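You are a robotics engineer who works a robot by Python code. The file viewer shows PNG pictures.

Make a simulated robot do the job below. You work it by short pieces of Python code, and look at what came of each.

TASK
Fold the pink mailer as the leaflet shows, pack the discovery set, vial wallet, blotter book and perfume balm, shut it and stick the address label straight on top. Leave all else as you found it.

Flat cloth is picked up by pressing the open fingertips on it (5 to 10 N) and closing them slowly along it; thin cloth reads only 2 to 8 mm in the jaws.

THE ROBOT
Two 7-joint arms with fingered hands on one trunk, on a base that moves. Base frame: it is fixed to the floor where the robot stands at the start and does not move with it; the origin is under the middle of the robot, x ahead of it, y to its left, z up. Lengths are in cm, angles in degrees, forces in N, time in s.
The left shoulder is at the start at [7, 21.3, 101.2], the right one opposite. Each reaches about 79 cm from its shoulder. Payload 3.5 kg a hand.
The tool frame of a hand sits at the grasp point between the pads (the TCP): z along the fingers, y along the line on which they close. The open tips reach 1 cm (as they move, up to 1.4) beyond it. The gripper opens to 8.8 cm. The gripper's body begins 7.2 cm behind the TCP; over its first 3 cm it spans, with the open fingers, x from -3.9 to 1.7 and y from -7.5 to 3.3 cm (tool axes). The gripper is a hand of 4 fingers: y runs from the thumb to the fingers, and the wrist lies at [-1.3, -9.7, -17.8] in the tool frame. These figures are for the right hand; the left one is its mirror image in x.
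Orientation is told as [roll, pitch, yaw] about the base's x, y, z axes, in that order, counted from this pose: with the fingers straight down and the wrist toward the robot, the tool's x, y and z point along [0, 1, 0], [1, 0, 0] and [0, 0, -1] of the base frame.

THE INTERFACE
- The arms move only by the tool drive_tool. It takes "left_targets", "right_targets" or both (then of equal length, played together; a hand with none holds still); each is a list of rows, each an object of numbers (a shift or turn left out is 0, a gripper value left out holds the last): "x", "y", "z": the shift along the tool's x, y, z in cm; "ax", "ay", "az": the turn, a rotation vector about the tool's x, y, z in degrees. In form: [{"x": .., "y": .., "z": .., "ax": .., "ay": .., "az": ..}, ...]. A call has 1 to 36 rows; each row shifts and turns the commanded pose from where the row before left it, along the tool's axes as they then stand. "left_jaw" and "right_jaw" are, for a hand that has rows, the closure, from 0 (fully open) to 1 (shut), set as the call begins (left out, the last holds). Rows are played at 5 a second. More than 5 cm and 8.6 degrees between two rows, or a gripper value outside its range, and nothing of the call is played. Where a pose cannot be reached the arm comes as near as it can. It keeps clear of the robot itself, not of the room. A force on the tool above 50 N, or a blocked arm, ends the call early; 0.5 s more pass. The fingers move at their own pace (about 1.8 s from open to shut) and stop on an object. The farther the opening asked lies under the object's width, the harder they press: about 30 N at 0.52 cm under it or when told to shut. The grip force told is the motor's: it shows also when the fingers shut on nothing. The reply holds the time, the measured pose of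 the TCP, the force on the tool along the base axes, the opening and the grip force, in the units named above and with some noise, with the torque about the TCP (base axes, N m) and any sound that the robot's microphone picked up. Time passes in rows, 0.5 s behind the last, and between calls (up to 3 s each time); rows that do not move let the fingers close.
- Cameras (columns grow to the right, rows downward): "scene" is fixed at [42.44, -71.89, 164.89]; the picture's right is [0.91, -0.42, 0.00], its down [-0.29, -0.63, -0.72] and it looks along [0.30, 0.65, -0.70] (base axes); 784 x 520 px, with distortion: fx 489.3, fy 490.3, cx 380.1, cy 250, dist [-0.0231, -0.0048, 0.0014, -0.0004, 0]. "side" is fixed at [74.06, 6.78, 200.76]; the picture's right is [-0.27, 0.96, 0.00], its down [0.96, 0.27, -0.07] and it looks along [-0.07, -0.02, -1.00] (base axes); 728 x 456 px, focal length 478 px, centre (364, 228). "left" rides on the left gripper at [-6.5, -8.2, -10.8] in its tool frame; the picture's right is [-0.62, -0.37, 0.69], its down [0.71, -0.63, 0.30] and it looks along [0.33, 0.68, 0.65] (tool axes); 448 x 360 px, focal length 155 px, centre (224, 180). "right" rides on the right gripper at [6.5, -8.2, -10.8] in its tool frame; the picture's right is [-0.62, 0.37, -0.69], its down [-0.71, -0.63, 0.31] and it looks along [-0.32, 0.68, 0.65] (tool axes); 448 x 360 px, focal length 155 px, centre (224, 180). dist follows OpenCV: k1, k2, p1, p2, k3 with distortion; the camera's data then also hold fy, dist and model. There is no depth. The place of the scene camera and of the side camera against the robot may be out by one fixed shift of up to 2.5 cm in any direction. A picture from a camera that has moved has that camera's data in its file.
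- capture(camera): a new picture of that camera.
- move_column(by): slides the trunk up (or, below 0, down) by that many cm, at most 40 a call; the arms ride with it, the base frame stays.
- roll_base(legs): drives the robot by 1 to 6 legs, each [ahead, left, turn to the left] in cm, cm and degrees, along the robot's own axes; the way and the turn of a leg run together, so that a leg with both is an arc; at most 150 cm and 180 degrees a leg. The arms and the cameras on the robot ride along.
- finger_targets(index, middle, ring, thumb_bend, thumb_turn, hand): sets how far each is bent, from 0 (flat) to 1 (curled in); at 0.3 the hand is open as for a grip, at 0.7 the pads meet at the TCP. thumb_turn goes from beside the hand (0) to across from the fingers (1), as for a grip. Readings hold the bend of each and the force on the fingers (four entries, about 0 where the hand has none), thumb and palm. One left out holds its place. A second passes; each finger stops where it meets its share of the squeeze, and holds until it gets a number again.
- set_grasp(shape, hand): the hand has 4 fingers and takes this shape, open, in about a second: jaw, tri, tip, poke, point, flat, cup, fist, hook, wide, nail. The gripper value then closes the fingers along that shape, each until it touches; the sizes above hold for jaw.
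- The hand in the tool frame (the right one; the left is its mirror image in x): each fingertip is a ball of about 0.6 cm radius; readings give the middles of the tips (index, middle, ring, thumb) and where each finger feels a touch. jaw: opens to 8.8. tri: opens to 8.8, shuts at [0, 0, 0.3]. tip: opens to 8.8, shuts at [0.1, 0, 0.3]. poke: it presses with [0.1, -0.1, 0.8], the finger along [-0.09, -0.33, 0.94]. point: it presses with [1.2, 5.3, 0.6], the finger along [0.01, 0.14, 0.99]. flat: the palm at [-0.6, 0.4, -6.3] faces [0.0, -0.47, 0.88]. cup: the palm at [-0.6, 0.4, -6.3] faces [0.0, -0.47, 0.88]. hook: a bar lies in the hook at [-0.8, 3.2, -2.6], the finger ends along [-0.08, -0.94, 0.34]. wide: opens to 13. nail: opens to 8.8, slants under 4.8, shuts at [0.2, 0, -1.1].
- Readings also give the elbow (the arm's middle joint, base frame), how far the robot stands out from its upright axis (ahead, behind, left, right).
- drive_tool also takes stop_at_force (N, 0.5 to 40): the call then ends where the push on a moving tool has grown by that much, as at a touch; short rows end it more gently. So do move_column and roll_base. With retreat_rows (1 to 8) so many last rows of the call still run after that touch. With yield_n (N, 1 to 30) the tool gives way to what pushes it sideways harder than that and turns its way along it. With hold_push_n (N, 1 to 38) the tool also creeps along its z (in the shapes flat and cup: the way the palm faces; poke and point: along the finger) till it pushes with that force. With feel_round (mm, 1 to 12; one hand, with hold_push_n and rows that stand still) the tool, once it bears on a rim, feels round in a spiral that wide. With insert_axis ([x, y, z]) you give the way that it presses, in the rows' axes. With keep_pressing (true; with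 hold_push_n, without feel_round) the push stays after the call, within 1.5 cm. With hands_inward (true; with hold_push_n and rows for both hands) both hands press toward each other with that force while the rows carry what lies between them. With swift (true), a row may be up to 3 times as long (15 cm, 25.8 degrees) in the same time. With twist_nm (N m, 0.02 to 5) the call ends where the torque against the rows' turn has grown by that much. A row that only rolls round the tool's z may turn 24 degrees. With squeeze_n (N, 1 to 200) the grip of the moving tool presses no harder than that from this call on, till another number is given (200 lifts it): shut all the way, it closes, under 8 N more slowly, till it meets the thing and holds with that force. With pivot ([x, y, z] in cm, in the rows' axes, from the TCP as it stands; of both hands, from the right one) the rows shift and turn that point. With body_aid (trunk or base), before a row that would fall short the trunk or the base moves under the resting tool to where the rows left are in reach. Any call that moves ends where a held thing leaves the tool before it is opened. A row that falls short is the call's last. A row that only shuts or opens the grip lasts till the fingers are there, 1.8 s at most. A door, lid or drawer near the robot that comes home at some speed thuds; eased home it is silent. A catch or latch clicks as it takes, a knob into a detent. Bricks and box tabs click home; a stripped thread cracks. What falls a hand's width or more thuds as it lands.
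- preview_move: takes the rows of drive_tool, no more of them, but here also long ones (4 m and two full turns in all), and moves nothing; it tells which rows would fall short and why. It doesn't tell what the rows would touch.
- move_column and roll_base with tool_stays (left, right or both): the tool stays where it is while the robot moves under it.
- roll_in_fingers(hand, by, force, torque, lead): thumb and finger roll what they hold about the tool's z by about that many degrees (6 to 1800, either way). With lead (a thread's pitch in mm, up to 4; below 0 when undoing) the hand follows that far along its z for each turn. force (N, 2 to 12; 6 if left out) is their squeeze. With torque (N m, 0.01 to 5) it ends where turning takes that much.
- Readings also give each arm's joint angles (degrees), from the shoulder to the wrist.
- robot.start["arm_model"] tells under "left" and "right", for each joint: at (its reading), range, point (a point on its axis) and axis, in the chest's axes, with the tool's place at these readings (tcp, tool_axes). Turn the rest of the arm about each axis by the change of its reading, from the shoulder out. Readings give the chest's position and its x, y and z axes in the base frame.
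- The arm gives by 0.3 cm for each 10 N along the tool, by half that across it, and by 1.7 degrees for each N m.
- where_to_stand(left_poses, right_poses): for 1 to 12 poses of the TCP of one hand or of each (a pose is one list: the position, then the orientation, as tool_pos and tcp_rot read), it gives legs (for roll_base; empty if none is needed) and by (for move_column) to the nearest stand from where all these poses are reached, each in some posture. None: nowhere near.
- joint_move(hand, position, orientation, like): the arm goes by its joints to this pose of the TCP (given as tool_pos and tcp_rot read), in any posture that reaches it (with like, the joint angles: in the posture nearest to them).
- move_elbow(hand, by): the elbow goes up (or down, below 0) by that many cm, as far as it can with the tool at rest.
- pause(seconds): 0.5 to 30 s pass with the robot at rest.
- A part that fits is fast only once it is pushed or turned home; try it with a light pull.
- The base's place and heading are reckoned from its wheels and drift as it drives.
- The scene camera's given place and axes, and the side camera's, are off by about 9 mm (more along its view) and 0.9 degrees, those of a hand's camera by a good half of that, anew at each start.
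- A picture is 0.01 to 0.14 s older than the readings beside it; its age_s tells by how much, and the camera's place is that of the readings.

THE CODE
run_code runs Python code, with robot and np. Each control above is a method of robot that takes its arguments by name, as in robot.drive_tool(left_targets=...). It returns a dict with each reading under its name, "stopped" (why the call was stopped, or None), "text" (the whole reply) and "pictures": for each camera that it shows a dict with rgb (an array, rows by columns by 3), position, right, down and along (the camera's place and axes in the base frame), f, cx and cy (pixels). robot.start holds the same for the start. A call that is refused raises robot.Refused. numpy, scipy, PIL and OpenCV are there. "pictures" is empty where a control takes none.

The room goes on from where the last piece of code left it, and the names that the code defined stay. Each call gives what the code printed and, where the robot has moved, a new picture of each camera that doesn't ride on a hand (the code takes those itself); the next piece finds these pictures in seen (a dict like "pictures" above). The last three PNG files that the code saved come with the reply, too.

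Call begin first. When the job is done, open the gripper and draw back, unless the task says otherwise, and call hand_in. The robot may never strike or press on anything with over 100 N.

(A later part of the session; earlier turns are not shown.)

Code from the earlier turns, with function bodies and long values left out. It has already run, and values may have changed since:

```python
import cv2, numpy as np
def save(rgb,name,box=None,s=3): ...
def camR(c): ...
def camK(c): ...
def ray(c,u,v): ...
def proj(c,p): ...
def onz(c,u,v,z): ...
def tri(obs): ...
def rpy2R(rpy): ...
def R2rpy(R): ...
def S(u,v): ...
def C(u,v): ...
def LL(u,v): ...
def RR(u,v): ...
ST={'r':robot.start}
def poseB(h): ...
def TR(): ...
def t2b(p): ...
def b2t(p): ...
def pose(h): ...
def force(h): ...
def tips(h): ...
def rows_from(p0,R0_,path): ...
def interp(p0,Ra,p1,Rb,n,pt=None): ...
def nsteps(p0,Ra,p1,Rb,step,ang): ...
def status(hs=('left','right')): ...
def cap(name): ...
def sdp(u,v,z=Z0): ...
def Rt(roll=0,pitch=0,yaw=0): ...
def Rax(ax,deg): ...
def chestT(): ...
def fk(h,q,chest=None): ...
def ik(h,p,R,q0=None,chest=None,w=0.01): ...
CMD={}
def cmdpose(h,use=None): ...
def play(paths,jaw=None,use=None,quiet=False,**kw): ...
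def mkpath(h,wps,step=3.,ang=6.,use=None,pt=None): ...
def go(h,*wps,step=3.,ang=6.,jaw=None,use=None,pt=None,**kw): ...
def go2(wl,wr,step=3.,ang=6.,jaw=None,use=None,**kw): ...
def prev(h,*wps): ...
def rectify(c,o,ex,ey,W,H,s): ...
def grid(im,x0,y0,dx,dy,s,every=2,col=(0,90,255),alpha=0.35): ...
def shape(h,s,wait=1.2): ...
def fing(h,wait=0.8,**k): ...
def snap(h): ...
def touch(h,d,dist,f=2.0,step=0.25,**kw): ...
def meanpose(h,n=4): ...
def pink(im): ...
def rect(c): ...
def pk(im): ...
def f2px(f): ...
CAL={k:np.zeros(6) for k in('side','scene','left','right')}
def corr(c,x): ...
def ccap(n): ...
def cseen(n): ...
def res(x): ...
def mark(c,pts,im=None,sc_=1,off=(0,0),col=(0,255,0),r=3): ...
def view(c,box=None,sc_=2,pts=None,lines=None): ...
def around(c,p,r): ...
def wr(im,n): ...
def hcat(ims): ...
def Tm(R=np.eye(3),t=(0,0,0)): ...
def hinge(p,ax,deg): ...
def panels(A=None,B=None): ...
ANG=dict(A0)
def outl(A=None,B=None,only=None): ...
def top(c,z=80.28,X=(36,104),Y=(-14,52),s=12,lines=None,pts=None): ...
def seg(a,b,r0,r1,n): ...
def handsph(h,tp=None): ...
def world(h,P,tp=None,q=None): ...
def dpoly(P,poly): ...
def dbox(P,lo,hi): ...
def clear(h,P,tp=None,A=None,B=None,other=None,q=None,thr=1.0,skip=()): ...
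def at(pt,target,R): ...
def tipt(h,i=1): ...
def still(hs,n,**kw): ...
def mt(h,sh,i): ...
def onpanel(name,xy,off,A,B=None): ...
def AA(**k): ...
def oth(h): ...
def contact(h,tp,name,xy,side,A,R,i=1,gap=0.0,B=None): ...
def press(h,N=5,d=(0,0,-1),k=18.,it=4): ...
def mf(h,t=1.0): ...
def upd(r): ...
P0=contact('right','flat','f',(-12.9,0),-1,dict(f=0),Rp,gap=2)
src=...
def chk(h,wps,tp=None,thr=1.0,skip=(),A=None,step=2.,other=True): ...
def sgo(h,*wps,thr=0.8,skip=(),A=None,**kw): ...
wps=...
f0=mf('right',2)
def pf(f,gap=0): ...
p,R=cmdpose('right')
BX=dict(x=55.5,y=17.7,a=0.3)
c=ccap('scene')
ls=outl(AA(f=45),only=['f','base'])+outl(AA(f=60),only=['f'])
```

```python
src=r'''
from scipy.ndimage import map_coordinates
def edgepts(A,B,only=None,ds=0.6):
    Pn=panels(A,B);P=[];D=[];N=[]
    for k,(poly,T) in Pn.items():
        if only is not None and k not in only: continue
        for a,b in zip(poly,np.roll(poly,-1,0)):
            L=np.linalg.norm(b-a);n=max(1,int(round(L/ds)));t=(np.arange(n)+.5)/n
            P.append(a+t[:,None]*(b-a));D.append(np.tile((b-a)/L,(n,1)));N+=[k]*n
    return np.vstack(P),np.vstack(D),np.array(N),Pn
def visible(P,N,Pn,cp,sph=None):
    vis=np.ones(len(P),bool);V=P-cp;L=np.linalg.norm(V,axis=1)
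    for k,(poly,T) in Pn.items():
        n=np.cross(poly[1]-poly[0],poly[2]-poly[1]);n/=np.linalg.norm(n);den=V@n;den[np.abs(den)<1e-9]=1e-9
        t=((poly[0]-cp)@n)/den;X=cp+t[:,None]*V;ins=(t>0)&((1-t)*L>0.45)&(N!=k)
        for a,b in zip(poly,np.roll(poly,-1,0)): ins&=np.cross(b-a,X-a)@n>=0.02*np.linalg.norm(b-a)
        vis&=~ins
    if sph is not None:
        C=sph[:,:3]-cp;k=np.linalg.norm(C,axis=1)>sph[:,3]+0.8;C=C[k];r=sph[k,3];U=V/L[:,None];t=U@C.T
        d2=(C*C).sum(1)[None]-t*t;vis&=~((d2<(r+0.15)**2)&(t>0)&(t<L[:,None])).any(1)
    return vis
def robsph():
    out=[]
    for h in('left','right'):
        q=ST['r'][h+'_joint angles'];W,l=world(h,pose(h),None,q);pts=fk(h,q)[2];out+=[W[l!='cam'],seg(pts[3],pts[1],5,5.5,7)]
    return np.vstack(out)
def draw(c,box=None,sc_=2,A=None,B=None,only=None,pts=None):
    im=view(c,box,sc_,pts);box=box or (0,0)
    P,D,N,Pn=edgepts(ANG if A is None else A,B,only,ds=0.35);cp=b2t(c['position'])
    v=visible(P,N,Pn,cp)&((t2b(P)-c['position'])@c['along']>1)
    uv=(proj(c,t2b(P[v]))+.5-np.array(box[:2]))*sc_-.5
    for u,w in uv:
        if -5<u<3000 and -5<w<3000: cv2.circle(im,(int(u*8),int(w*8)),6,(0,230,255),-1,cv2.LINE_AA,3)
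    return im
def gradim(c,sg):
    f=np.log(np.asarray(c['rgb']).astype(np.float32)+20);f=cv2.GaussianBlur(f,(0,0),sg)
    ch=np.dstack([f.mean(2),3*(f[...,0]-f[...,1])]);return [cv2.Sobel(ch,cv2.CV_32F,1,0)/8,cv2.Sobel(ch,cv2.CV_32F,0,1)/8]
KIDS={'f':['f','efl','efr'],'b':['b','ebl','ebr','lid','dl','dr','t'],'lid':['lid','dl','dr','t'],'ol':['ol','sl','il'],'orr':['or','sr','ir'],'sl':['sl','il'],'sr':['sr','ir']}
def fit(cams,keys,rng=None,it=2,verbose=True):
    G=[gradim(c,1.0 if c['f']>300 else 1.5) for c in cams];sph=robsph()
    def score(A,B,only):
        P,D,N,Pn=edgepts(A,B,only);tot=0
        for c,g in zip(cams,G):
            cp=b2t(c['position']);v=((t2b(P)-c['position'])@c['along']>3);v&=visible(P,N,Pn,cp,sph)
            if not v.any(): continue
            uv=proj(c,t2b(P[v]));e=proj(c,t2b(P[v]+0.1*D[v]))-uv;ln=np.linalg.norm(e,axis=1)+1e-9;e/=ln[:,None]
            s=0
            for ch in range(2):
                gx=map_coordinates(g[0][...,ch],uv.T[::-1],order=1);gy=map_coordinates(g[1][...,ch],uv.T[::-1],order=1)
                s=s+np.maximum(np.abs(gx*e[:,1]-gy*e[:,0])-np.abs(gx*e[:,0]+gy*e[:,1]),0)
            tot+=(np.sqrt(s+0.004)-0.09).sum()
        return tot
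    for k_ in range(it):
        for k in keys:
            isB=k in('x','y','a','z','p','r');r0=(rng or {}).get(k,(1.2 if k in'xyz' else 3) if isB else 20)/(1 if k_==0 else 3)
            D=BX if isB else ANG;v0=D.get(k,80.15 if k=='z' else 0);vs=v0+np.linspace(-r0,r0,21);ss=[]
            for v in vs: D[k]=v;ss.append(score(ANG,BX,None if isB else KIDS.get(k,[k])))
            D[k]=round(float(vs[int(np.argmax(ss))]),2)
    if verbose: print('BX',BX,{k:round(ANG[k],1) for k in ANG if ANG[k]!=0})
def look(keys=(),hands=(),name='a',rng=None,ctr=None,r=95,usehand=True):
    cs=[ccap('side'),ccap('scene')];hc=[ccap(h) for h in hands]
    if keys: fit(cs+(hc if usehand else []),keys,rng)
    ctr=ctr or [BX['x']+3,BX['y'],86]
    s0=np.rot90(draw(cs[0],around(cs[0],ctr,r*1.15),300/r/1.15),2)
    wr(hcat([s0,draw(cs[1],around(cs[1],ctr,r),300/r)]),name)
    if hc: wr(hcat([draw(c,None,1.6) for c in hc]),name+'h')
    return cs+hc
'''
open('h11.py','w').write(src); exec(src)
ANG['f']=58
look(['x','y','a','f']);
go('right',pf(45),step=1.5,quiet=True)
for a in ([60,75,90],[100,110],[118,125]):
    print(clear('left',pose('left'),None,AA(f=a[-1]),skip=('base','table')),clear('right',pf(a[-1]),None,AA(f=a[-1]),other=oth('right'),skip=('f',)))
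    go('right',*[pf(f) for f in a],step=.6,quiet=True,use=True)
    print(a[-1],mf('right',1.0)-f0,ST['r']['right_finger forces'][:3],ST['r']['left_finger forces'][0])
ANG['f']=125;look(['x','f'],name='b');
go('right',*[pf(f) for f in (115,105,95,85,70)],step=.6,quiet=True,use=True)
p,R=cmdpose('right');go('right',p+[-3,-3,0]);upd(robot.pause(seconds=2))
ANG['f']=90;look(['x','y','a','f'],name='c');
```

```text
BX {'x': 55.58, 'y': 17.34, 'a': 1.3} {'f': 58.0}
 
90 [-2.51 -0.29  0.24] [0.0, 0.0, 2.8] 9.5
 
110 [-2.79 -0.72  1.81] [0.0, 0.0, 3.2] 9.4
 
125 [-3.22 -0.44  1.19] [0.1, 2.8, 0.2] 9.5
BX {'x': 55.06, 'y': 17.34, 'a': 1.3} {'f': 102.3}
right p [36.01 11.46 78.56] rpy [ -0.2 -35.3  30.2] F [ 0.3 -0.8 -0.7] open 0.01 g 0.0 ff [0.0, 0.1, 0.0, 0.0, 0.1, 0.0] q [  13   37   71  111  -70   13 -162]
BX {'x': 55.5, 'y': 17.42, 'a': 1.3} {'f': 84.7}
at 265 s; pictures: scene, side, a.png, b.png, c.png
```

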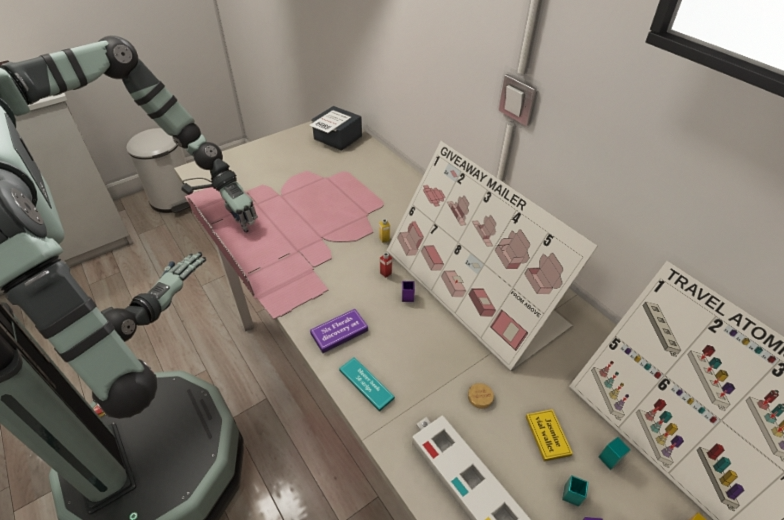

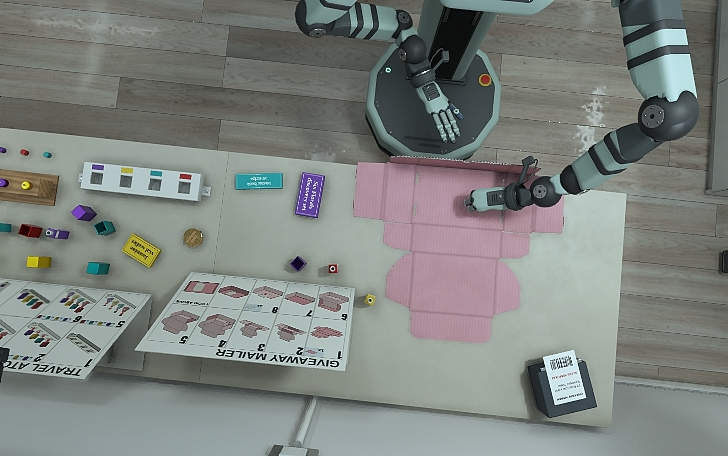

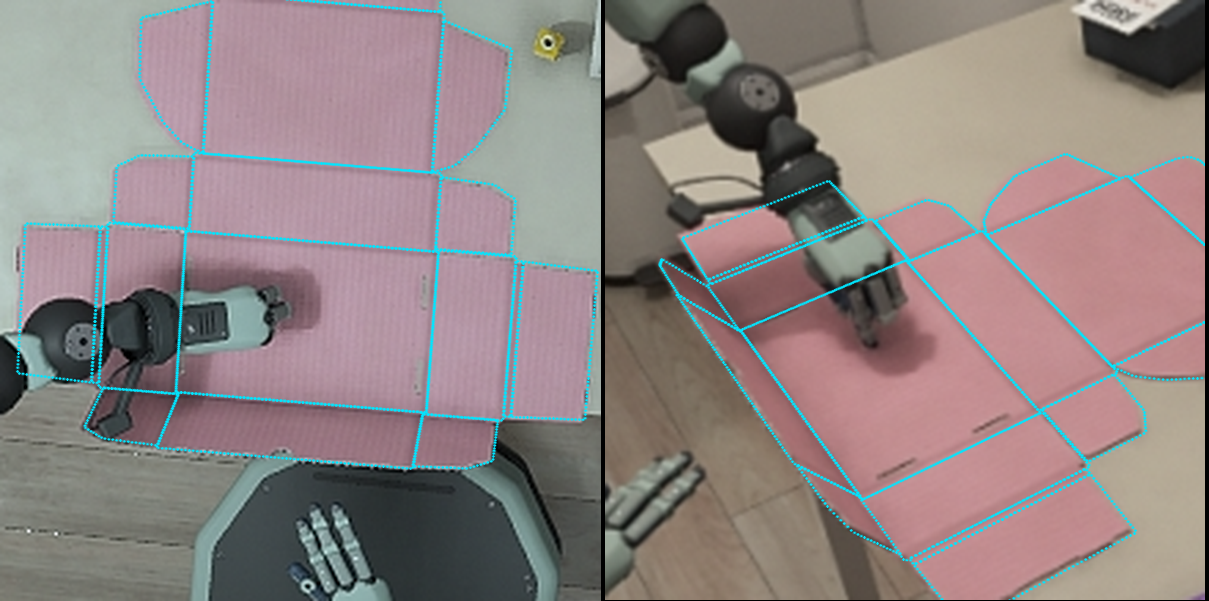

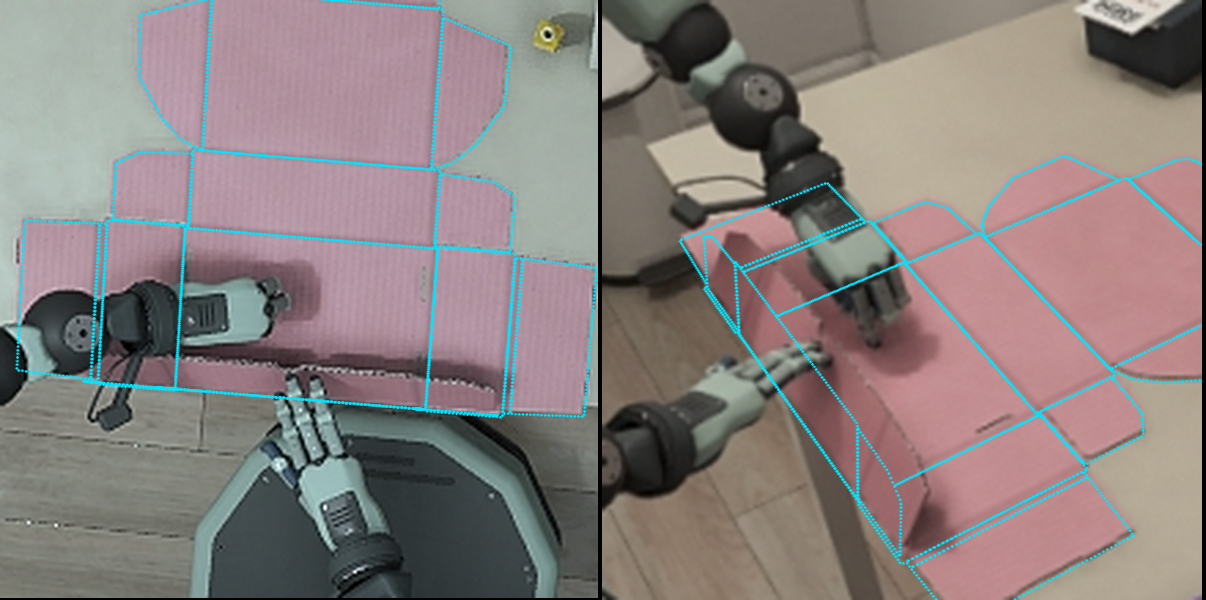

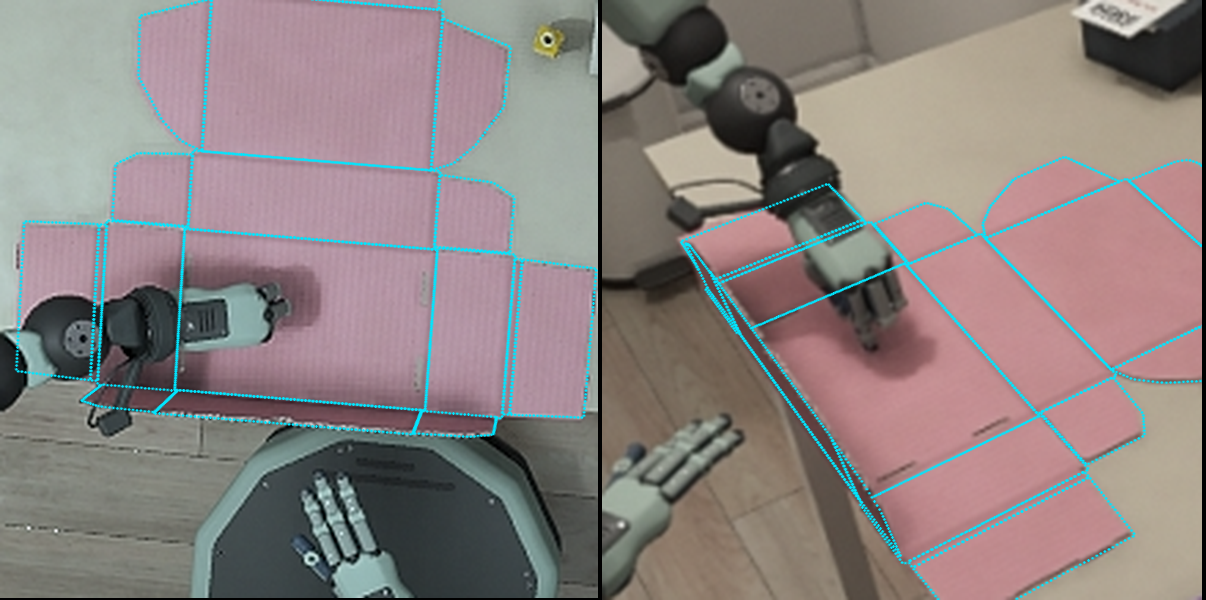

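```python
ANG['f']=87;BX=dict(x=55.55,y=17.45,a=1.1)
def tiltB(th,B0):
    # base turned up about the back crease
    T=Tm(Rax('z',B0['a']),(B0['x'],B0['y'],80.15));c=(T@[7.65,0,0,1])[:3];o=c+Rax('z',B0['a'])@Rax('y',th)@np.array([-7.65,0,0])
    return dict(x=o[0],y=o[1],z=o[2],a=B0['a'],p=th)
B0=dict(BX)
Rh=Rt(0,-10,-55);tl=tipt('left',0)
Ph=at(tl,[68.3,24,80.9],Rh);ql,e=ik('left',*Ph);print(ql.round(),e);O_=world('left',Ph,None,ql)
def pt_(th,gap=0): return contact('right',None,'base',(-6.75,0),-1,dict(b=th),Rt(0,np.interp(th,[0,30,70],[-55,-48,-30]),20),gap=gap,B=tiltB(th,B0))
q=None
for th in(0,10,20,35,50,65,75):
    Pp=pt_(th);q,e=ik('right',*Pp,q0=q)
    print(th,Pp[0],q.round(),round(e,1),clear('right',Pp,None,AA(b=th),tiltB(th,B0),other=O_,q=q),'| L',clear('left',Ph,None,AA(b=th),tiltB(th,B0),q=ql,thr=2,skip=('b','table','lid')))
```

```text
[ 85.  19.  33.  61. -15. -13. -74.] 0.017476332569804107
0 [44.95 16.87 71.03] [   3.    3.   98.   46.  -69.  -19. -136.] 0.1 base[t1 -0.0 t2 0.5] f[t1 0.3 t2 0.7] table[t1 0.5 t2 0.5] | L 
10 [44.73 16.75 73.7 ] [   4.   11.   93.   65.  -68.   -9. -145.] 0.0 base[t1 0.0 t2 0.5] f[t1 0.4 t2 0.8] | L 
20 [44.94 16.65 76.33] [   6.   16.   91.   79.  -67.   -2. -152.] 0.0 base[t1 -0.0 t2 0.5] f[t1 0.4 t2 0.8] | L 
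35 [45.91 16.46 80.13] [   9.   22.   91.   95.  -64.   10. -161.] 0.0 base[t1 -0.0 t2 0.4] f[t1 0.4 t2 0.8] | L 
50 [47.5  16.21 83.69] [  13.   25.   94.  108.  -62.   24. -168.] 0.0 base[t1 -0.0 t2 0.3] f[t1 0.4 t2 0.7] | L base[cam -0.1] f[cam 1.0] efl[arm 0.4 wrist 0.5 cam 0.8] ol[cam -0.1]
65 [49.83 16.01 86.61] [  18.   25.   98.  115.  -57.   40. -170.] 0.0 base[t1 -0.0 t2 0.3] f[t1 0.4 t2 0.7] | L base[cam -0.7] f[cam 1.1 wrist 1.6] efl[arm -3.5 wrist -3.5 cam -0.4] ol[cam -0.7]
75 [51.91 15.97 87.86] [  21.   25.  101.  115.  -52.   47. -166.] 0.0 base[t1 -0.0 t2 0.2] f[t1 0.4 t2 0.7] | L base[cam 0.1 wrist 2.0] f[wrist 0.9] efl[wrist -3.1 arm -2.9 cam 0.3] ol[cam -0.3 arm -0.2 wrist -0.2] sl[arm 0.1 wrist 0.2] il[arm 0.4 wrist 0.4]
at 265 s; pictures: none, as the robot has not moved
```

```python
cp,cR=chestT()
for dz in(0,-8):
  for yaw,pit,rol in[(-70,-20,0),(-80,-25,0),(-90,-25,0),(-80,-25,15),(-80,-25,-15),(-90,-30,15),(-95,-30,0)]:
    Ph=at(tl,[68.3,27.5,80.9],Rt(rol,pit,yaw));ch=(cp+[0,0,dz],cR);ql,e=ik('left',*Ph,chest=ch)
    print(dz,yaw,pit,rol,ql.round(),round(e,1),[clear('left',Ph,None,AA(b=th),tiltB(th,B0),q=ql if dz==0 else None,thr=1,skip=('b','table','lid','ebl')) for th in(55,65)])
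```

```text
0 -70 -20 0 [ 71.  23.  47.  38. -24. -42. -88.] 0.1 ['ol[cam -1.1] sl[cam -1.3] il[cam -1.2]', 'ol[cam -0.9] sl[cam -1.1] il[cam -1.0 arm 0.3]']
0 -80 -25 0 [  63.   15.   68.   15.   -4.  -67. -112.] 0.8 ['sl[cam 0.6] il[cam -0.5]', 'ol[cam 0.8] sl[cam 0.1] il[cam -1.9 arm 0.8]']
0 -90 -25 0 [  64.   13.   65.   12.   -1.  -73. -118.] 2.7 ['', 'il[cam 0.1]']
0 -80 -25 15 [ 69.  25.  46.  41. -35. -37. -98.] 0.1 ['ol[cam 0.2] sl[cam -0.2] il[cam -0.7 arm 0.1]', 'ol[cam 0.7] sl[cam 0.0] il[arm -1.3 cam -0.7]']
0 -80 -25 -15 [  64.   13.   65.   12.   -1.  -75. -105.] 4.3 ['', '']
0 -90 -30 15 [  59.   17.   74.   18.   -9.  -67. -125.] 0.5 ['sl[cam 1.0] il[cam -1.4 arm 0.8]', 'il[arm -1.6 cam -0.7]']
0 -95 -30 0 [  63.   13.   67.   12.   -1.  -78. -122.] 4.4 ['', 'il[cam 0.8]']
-8 -70 -20 0 [ 89.  28.  35.  59. -27. -35. -81.] 0.0 ['ol[cam -1.1] sl[cam -1.3] il[cam -1.2]', 'ol[cam -0.9] sl[cam -1.1] il[cam -1.0]']
-8 -80 -25 0 [ 78.  26.  51.  42. -24. -55. -90.] 0.1 ['sl[cam 0.6] il[cam -0.5]', 'ol[cam 0.8] sl[cam 0.1] il[cam -1.9]']
-8 -90 -25 0 [  73.   17.   61.   21.   -8.  -76. -106.] 0.3 ['', 'il[cam 0.1]']
-8 -80 -25 15 [ 88.  30.  32.  62. -37. -28. -93.] 0.0 ['ol[cam 0.2] sl[cam -0.2] il[cam -0.7]', 'ol[cam 0.7] sl[cam 0.0] il[cam -0.7]']
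-8 -80 -25 -15 [ 71.  14.  64.  13.  -1. -81. -98.] 1.7 ['', '']
-8 -90 -30 15 [ 75.  29.  52.  44. -34. -52. -99.] 0.1 ['sl[cam 1.0] il[cam -1.4]', 'il[cam -0.7]']
-8 -95 -30 0 [  70.   14.   66.   13.   -2.  -84. -114.] 1.8 ['', 'il[cam 0.8]']
at 265 s; pictures: none, as the robot has not moved
```

```python
Rh=Rt(0,-22,-76)
Ph=at(tl,[68.3,26.5,80.9],Rh);ql,e=ik('left',*Ph);print(ql.round(),e,[clear('left',Ph,None,AA(b=th),tiltB(th,B0),q=ql,thr=1.5,skip=('b','table','lid','ebl')) for th in(42,46,50)])
p,R=cmdpose('left',True);go('left',p+[0,0,4],use=True,quiet=True,step=1)
tl=tipt('left',0)
sgo('left',at(tl,[68.3,26.5,85],Rh),at(tl,[68.3,26.5,81.4],Rh),thr=0.3)
touch('left',[0,0,-1],1,f=2,step=.15);CMD['left']=pose('left');press('left',8);print(tips('left')[0])
P0=pt_(0,gap=1.5)
sgo('right',([35,12,72],Rt(0,-48,25)),(P0[0]+[-3,0,-1],P0[1]),P0,thr=0.3)
f0=mf('right',1.5)
for a in([0,4,8],[12,16],[20,25],[30,35]):
    go('right',*[pt_(t) for t in a],step=.7,quiet=True,use=True)
    print(a[-1],mf('right',1.0)-f0,ST['r']['right_finger forces'][:3],ST['r']['left_finger forces'][0])
ANG['b']=35;BX=tiltB(35,B0);look();
```

```text
[ 66.  18.  58.  27. -16. -55. -99.] 0.18452360646518015 ['ol[cam 1.4] sl[cam 1.3] il[cam 1.3]', 'ol[cam 0.8] sl[cam 0.7] il[cam 0.7]', 'ol[cam 0.2] sl[cam 0.1] il[cam 0.1]']
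left p [68.17 26.7  81.76] rpy [  0.  -22.3 -76.1] F [0.3 0.2 1. ] open 0.0 g 0.1 ff [0.0, 0.0, 0.0, 0.0, 0.1, 0.0] q [ 66  18  50  25 -31 -54 -84]
STOPPED: stopped in row 7 (left hand): the force on the tool changed by as much as was asked; the commanded pose now li
left press 7.4
[68.08 26.46 80.71]
right p [44.95 16.87 69.64] rpy [ -0.6 -54.9  20.6] F [ 0.5 -0.3  0. ] open 0.01 g 0.1 ff [0.1, 0.0, 0.0, 0.0, 0.1, 0.0] q [   1   -2  104   36  -68  -27 -133]
8 [ 0.52 -0.22 -0.93] [0.0, 1.1, 0.0] 7.9
16 [-0.54 -0.1  -1.21] [0.1, 1.5, 0.0] 9.2
25 [-0.07 -0.1  -1.75] [0.1, 2.0, 0.1] 10.9
35 [-1.02 -0.26 -2.07] [0.1, 2.4, 0.1] 12.1
at 286 s; pictures: scene, side, a.png
```

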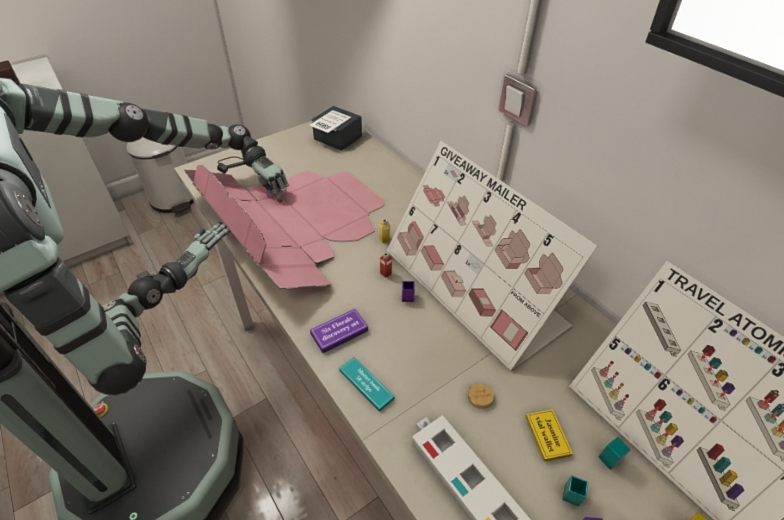

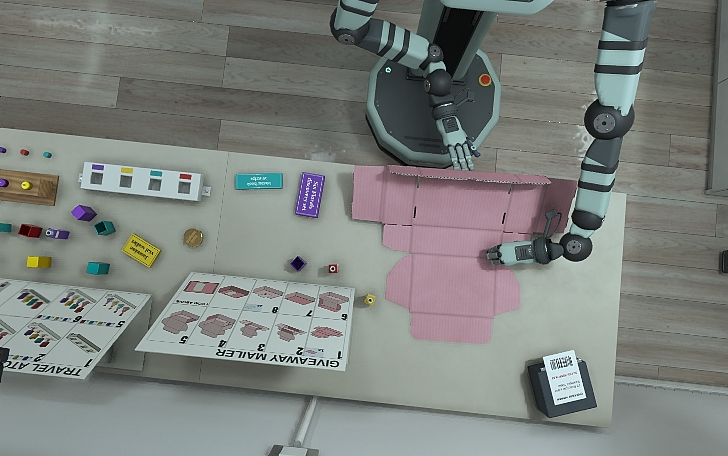

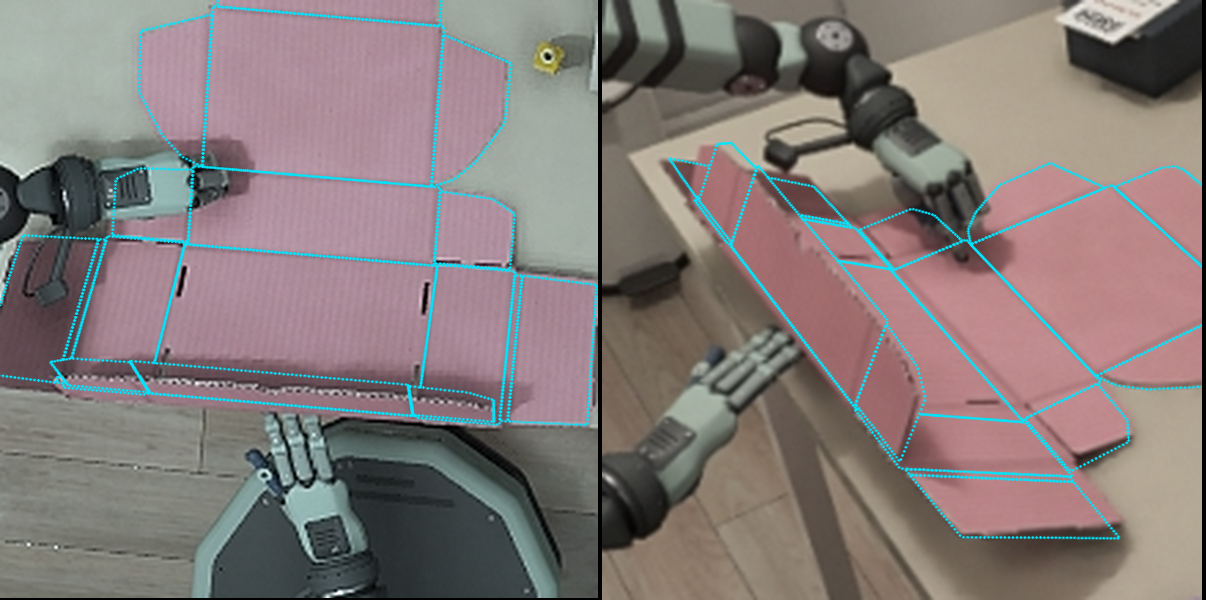

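```python
for a in([39,43],[47,50],[53]):
    go('right',*[pt_(t) for t in a],step=.7,quiet=True,use=True)
    print(a[-1],mf('right',1.0)-f0,ST['r']['right_finger forces'][:3],ST['r']['left_finger forces'][0],force('left'))
ANG['b']=50;BX=tiltB(50,B0);look();
for a in([45,38,30],[24],[18],[12],[6],[0]):
    go('right',*[pt_(t) for t in a],step=.7,quiet=True,use=True)
    print(a[-1],mf('right',0.6)-f0,ST['r']['right_finger forces'][:3],ST['r']['left_finger forces'][0])
p,R=cmdpose('left',True);go('left',p+[-0.3,0,3],p+[-3,2,9],use=True,quiet=True,step=.4)
go('right',pt_(0,gap=1.5),(P0[0]+[-5,0,-1],P0[1]),quiet=True)
BX=dict(B0);ANG['b']=15;look(['x','y','a','b','f','lid'],name='b');
```

```text
43 [-1.96 -0.5  -1.03] [0.1, 2.2, 0.0] 11.9 [-0.6   1.22 12.  ]
50 [-1.76 -0.37 -1.15] [0.0, 2.0, 0.0] 11.9 [-0.14  2.15 11.3 ]
53 [-1.26 -0.22 -1.3 ] [0.1, 2.1, 0.0] 11.8 [-0.67  1.43 11.7 ]
30 [-0.49  0.02 -0.58] [0.1, 0.7, 0.0] 7.1
24 [-0.47  0.01 -0.67] [0.0, 0.7, 0.0] 6.8
18 [ 0.04  0.   -0.14] [0.0, 0.3, 0.0] 6.8
12 [ 0.39  0.09 -0.05] [0.1, 0.1, 0.0] 6.4
6 [0.33 0.05 0.48] [0.0, 0.1, 0.0] 6.8
0 [0.04 0.17 0.58] [0.0, 0.0, 0.0] 6.8
BX {'x': 56.03, 'y': 17.29, 'a': 1.9} {'f': 92.3, 'b': -1.7, 'lid': 2.0}
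at 311 s; pictures: scene, side, a.png, b.png
```

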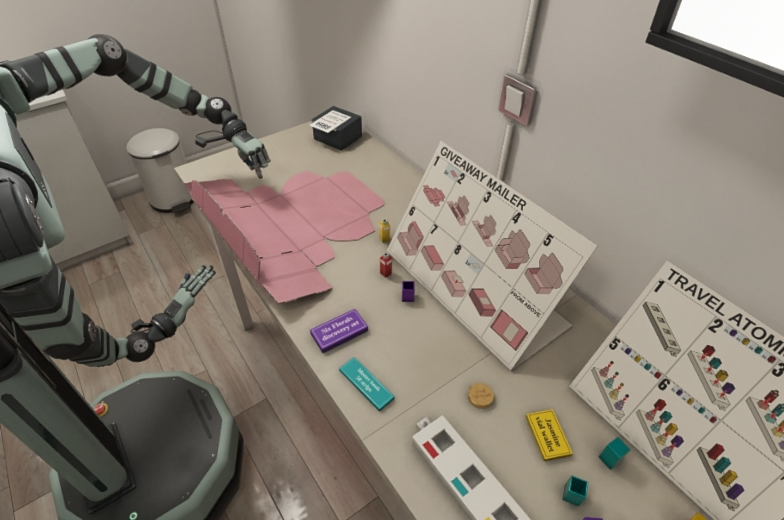

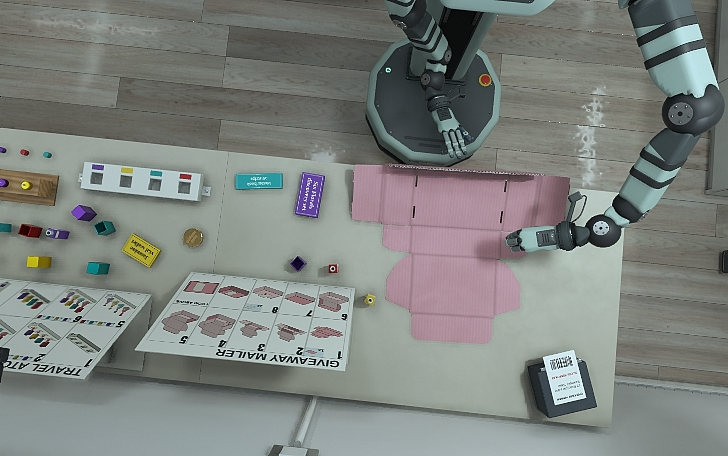

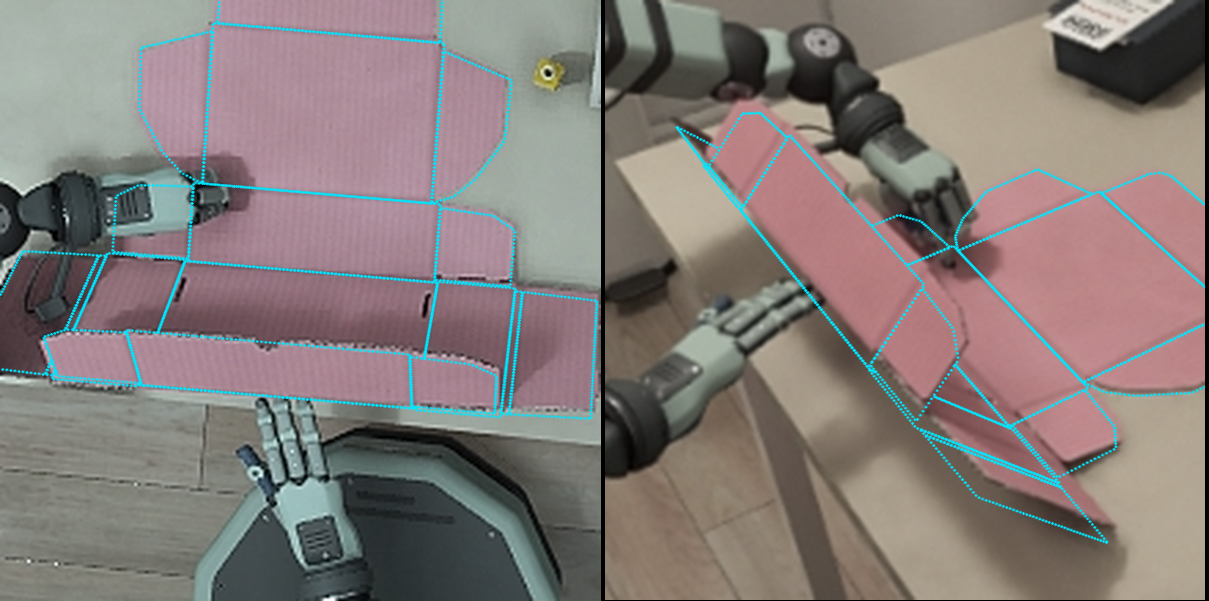

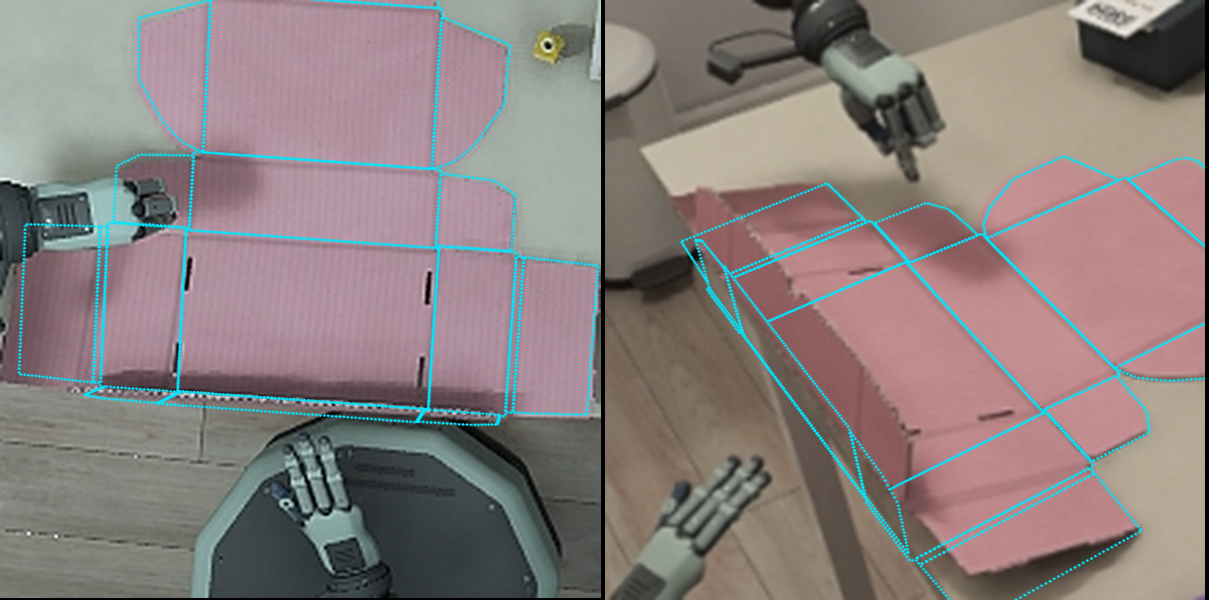

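```python
B0=dict(x=56.0,y=17.3,a=1.9);BX=tiltB(16,B0);ANG.update(f=87,b=16,lid=0)
sgo('right',([35,5,71],Rt(0,-42,30)),([35,-18,74],Rt(0,-32,40)),([38,-22,86],Rt(0,-20,35)),([48,-18,98],Rt(0,-10,30)),thr=1)
sgo('left',([56,44,98],Rt(0,-10,-40)))
pre={h:snap(h) for h in('left','right')}
r=upd(robot.roll_base(legs=[[10,0,0]]));CMD.clear();print(r['robot x, y, heading'],chestT()[0]);status()
post={h:snap(h) for h in('left','right')}
ims=[]
for h in('left','right'):
    c=corr(post[h]['c'],CAL[h]);ims.append(draw(c,None,1.6))
wr(hcat(ims),'a')
ims=[]
for h in('left','right'):
    for n in('side','scene'):
        c=ccap(n);ims.append(view(c,around(c,tips(h).mean(0),30),6,tips(h)))
wr(hcat(ims),'b')
```

```text
right p [ 48.01 -18.02  98.31] rpy [ -0.1 -10.   30. ] F [-0.4  1.  -0.2] open 0.01 g 0.1 ff [0.1, 0.1, 0.0, 0.1, 0.1, 0.1] q [ 33 104 126 129  20   1 -93]
left p [56.1  44.27 98.06] rpy [  0.2 -10.1 -40.3] F [-0.5  0.1  0. ] open 0.0 g 0.0 ff [0.1, 0.0, 0.0, 0.0, 0.0, 0.0] q [142  46 -10 113 -20  -7 -78]
[15.01, 17.85, 9.7] [ 18.41  14.93 122.75]
left p [66.29 44.11 97.76] rpy [  0.   -9.9 -40.4] F [-0.9  0.3 -0.8] open 0.0 g 0.0 ff [0.0, 0.0, 0.0, 0.0, 0.1, 0.0] q [142  46 -10 113 -20  -7 -78]
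right p [ 58.13 -17.9   98.37] rpy [ 0.  -9.9 30. ] F [-0.2  0.5  0.5] open 0.01 g 0.1 ff [0.0, 0.0, 0.2, 0.0, 0.0, 0.0] q [ 33 104 127 129  20   1 -93]
at 323 s; pictures: scene, side, a.png, b.png
```

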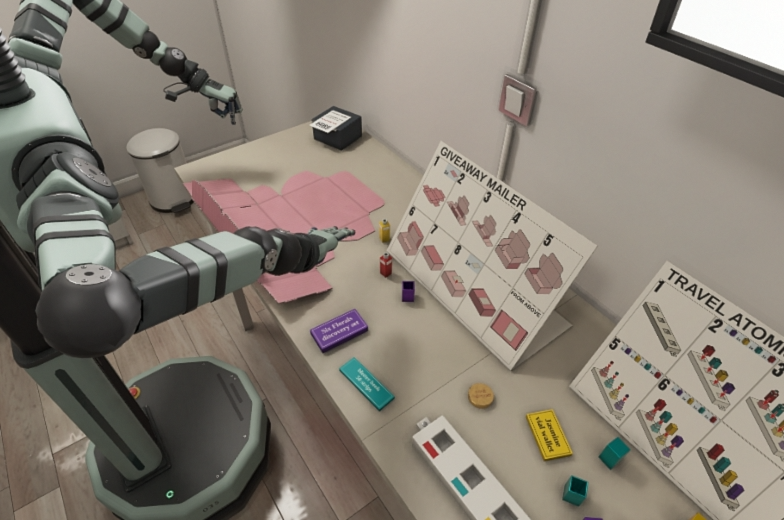

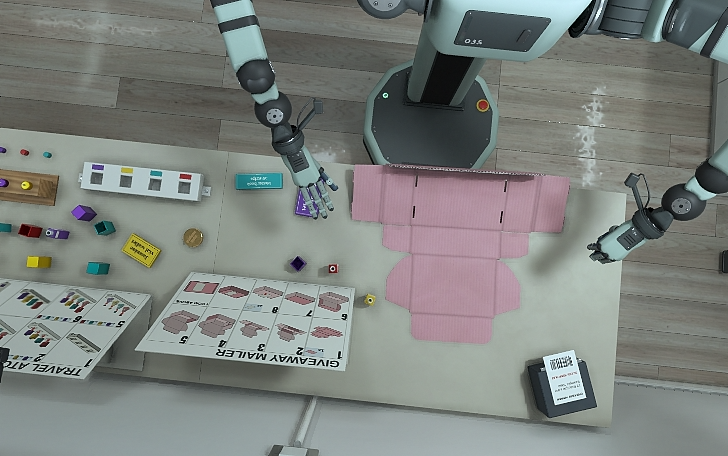

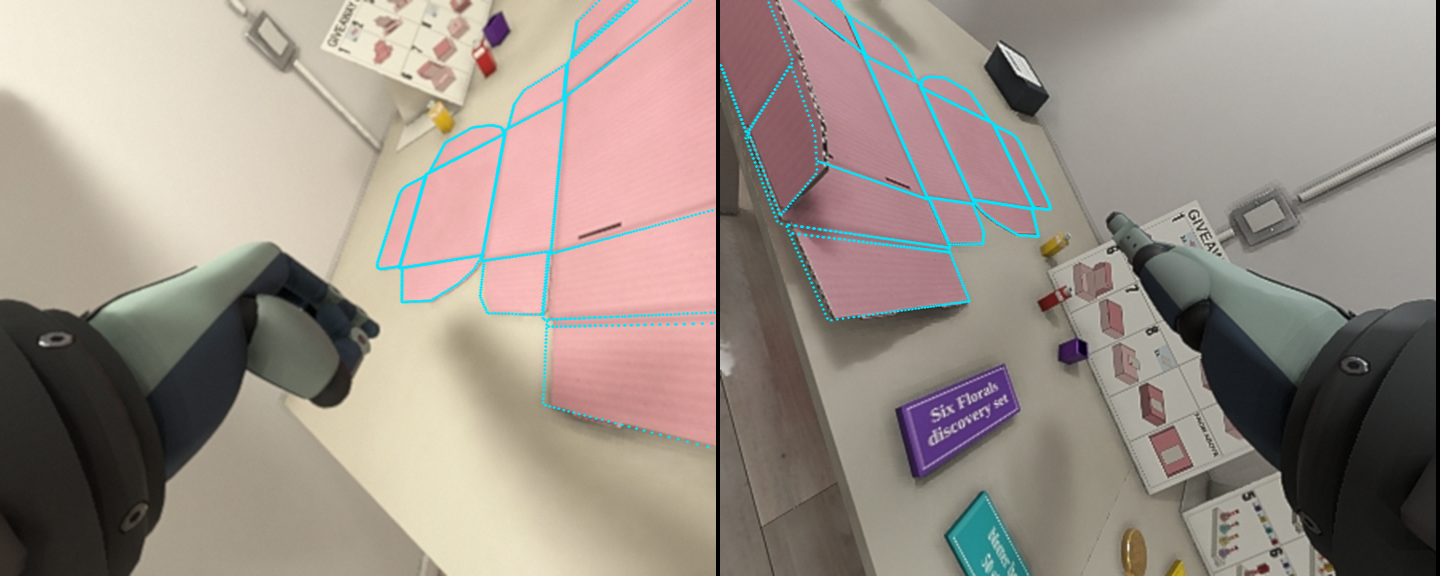

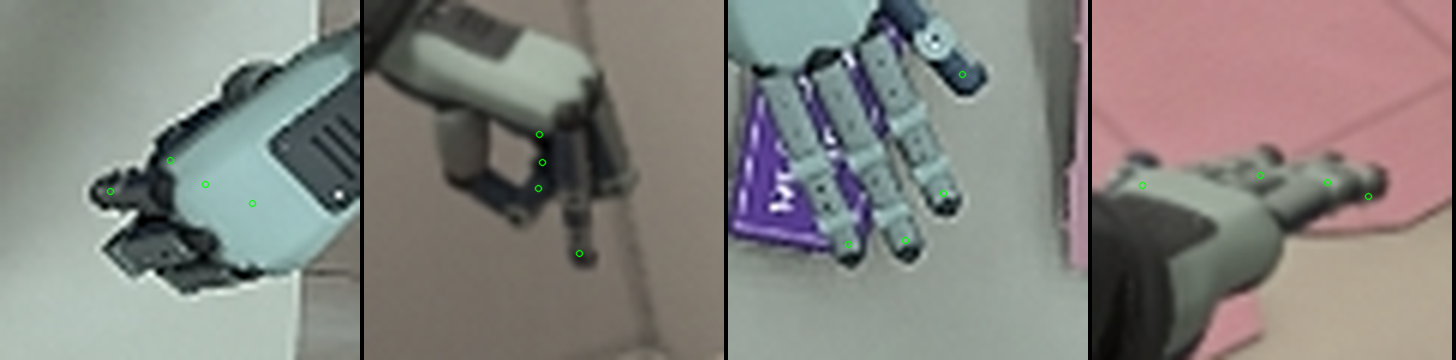

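```python
print(ST['r']['left_fingertips'],ST['r']['left_bend'])
shape('left','flat',.5);shape('right','poke',1.5)
src=r'''
UF=np.array([0,0.88,0.475]);UF/=np.linalg.norm(UF);NP=np.array([0,-UF[2],UF[1]])
def Rdir(u,n,ut=UF,nt=NP):
    """tool orientation that takes finger axis ut to u and palm normal nt near to n"""
    u=np.array(u,float);u/=np.linalg.norm(u);n=np.array(n,float);n=n-u*(n@u);n/=np.linalg.norm(n)
    return np.c_[u,n,np.cross(u,n)]@np.c_[ut,nt,np.cross(ut,nt)].T
def plan(h,Ps,As=None,tp=None,other=None,thr=1.0,skip=(),q=None,Bs=None):
    for i,P_ in enumerate(Ps):
        q,e=ik(h,*P_,q0=q)
        print(i,P_[0].round(1),q.round().astype(int),round(e,1),clear(h,P_,tp,As[i] if As else None,Bs[i] if Bs else None,other=other,q=q,thr=thr,skip=skip))
    return q
'''
open('h12.py','w').write(src); exec(src)
BX=dict(B0)
def pb(b,gap=0,out=0):
    d_=np.interp(b,[16,45],[9,3.5]);y=np.interp(b,[16,45],[14.5,8.5])+out;til=np.radians(np.interp(b,[16,45],[-8,12]));rol=max(0,b-16)*0.85
    Rl=Rax('z',BX['a'])@Rax('y',-rol);Rb=Rax('z',BX['a'])@Rax('y',-np.interp(b,[16,45,130],[0,35,115]))
    u=Rb@np.array([0.12,-np.cos(til),np.sin(til)]);R=Rdir(u,Rl@[0,0,-1])
    P=at(tipt('left',1),onpanel('lid',(15+d_,y),-0.75-gap,dict(b=b)),R)
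    if out==0 and gap==0:
        for it in range(10):
            W,lab=world('left',P);Pn=panels(AA(b=b));n=Pn['lid'][1][:3,2];dd=1e9
            for k in('lid','dl','ebl','b'):
                poly=Pn[k][0];hh=(W[:,:3]-poly[0])@n;d1=dpoly(W[:,:3],poly);d1=np.where((hh>0)&(d1<hh+1e-3),-d1,d1);dd=min(dd,(d1-W[:,3]-.14).min())
            if dd>-.02:break
            P=(P[0]+n*dd,R)
    return P
Ph=at(tipt('right',0),[59,18,80.9],Rt(0,-8,60));qr=plan('right',[Ph],[AA(b=92)],thr=2);O_=world('right',Ph,None,qr)
bs=[16,25,35,45,60,75,90,105,122]
plan('left',[pb(14,1.2,8),pb(14,1.2)]+[pb(b) for b in bs],[AA(b=b) for b in[14,14]+bs],other=O_);
```

```text
[[-0.18, 0.1, 0.24], [0.76, -0.31, -3.9], [2.14, -0.64, -4.59], [-0.5, -0.33, -3.32]] [0.71, 0.92, 0.95, 1.0, 1.0]
0 [59.3 18.  81.1] [  44   31  102  102   30   30 -119] 0.0 base[t0 0.0] f[cam 1.7] b[f2 0.4 palm 0.4 f1 1.4] lid[palm 0.2 f2 0.3 f1 1.4] table[t0 0.3]
0 [77.2 48.  77.7] [  60   30   66   12   -1  -75 -125] 5.2 
1 [77.4 40.1 77.7] [  60   23   66   11    0  -72 -122] 3.2 dl[t0 -0.3 t1 0.2 f1 0.5 f0 0.6 t2 1.0]
2 [77.4 40.1 77.9] [  61   23   66   11    0  -73 -122] 3.1 dl[t0 -0.0 t1 0.5 f0 0.6 f1 0.7]
3 [76.3 37.6 78.5] [  57   22   76   11    0  -75 -131] 1.6 dl[f0 -0.0 t0 0.0 f1 0.7 t1 0.9]
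4 [74.9 34.8 79.3] [  53   22   85   11   -1  -79 -142] 0.6 ebl[t3 0.6 th 0.9] dl[f0 0.0 t0 0.0 f1 0.7 t1 0.9] table[cam -0.5]
5 [73.6 31.9 79.8] [  50   20   90   11   -1  -84 -152] 0.4 b[t3 0.8] lid[t0 0.3 t1 0.8] ebl[t3 0.1 th 0.1] il[cam 0.9] dl[f0 -0.0 t0 0.0 f1 0.9 t1 0.9] table[cam -2.9]
6 [73.3 31.8 82.4] [  50   33   90   37  -11  -72 -157] 0.0 b[t3 0.7] lid[t0 0.3 t1 0.9] ebl[t3 0.0 th 0.0] il[cam 0.8] dl[f0 0.0 t0 0.1 f1 1.0 t1 1.0] table[cam -2.2]
7 [72.3 31.8 84.7] [  49   41   88   52  -18  -65 -164] 0.0 b[t3 0.8] lid[t0 0.4] ebl[t3 0.0 th 0.0] il[cam 0.7] dl[f0 0.2 t0 0.2] table[cam -1.5]
8 [70.9 31.8 86.7] [  49   46   83   61  -28  -61 -171] 0.0 b[t3 0.8] lid[t0 0.5] ebl[th -0.0 t3 0.0] il[cam 0.6] dl[f0 0.3 t0 0.3] table[cam -0.9]
9 [69.  31.7 88.3] [  53   47   69   64  -49  -56 -171] 0.0 b[t3 0.8] lid[t0 0.7] ebl[th -0.0 t3 0.0] il[cam 0.5] dl[f0 0.4 t0 0.4] table[cam -0.4]
10 [66.5 31.6 89.4] [  57   43   49   61  -76  -46 -171] 0.1 b[t3 0.8] lid[t0 0.8] ebl[th -0.0 t3 0.0] il[cam 0.3] dl[f0 0.5 t0 0.6] table[cam -0.0]
at 327 s; pictures: scene, side
```

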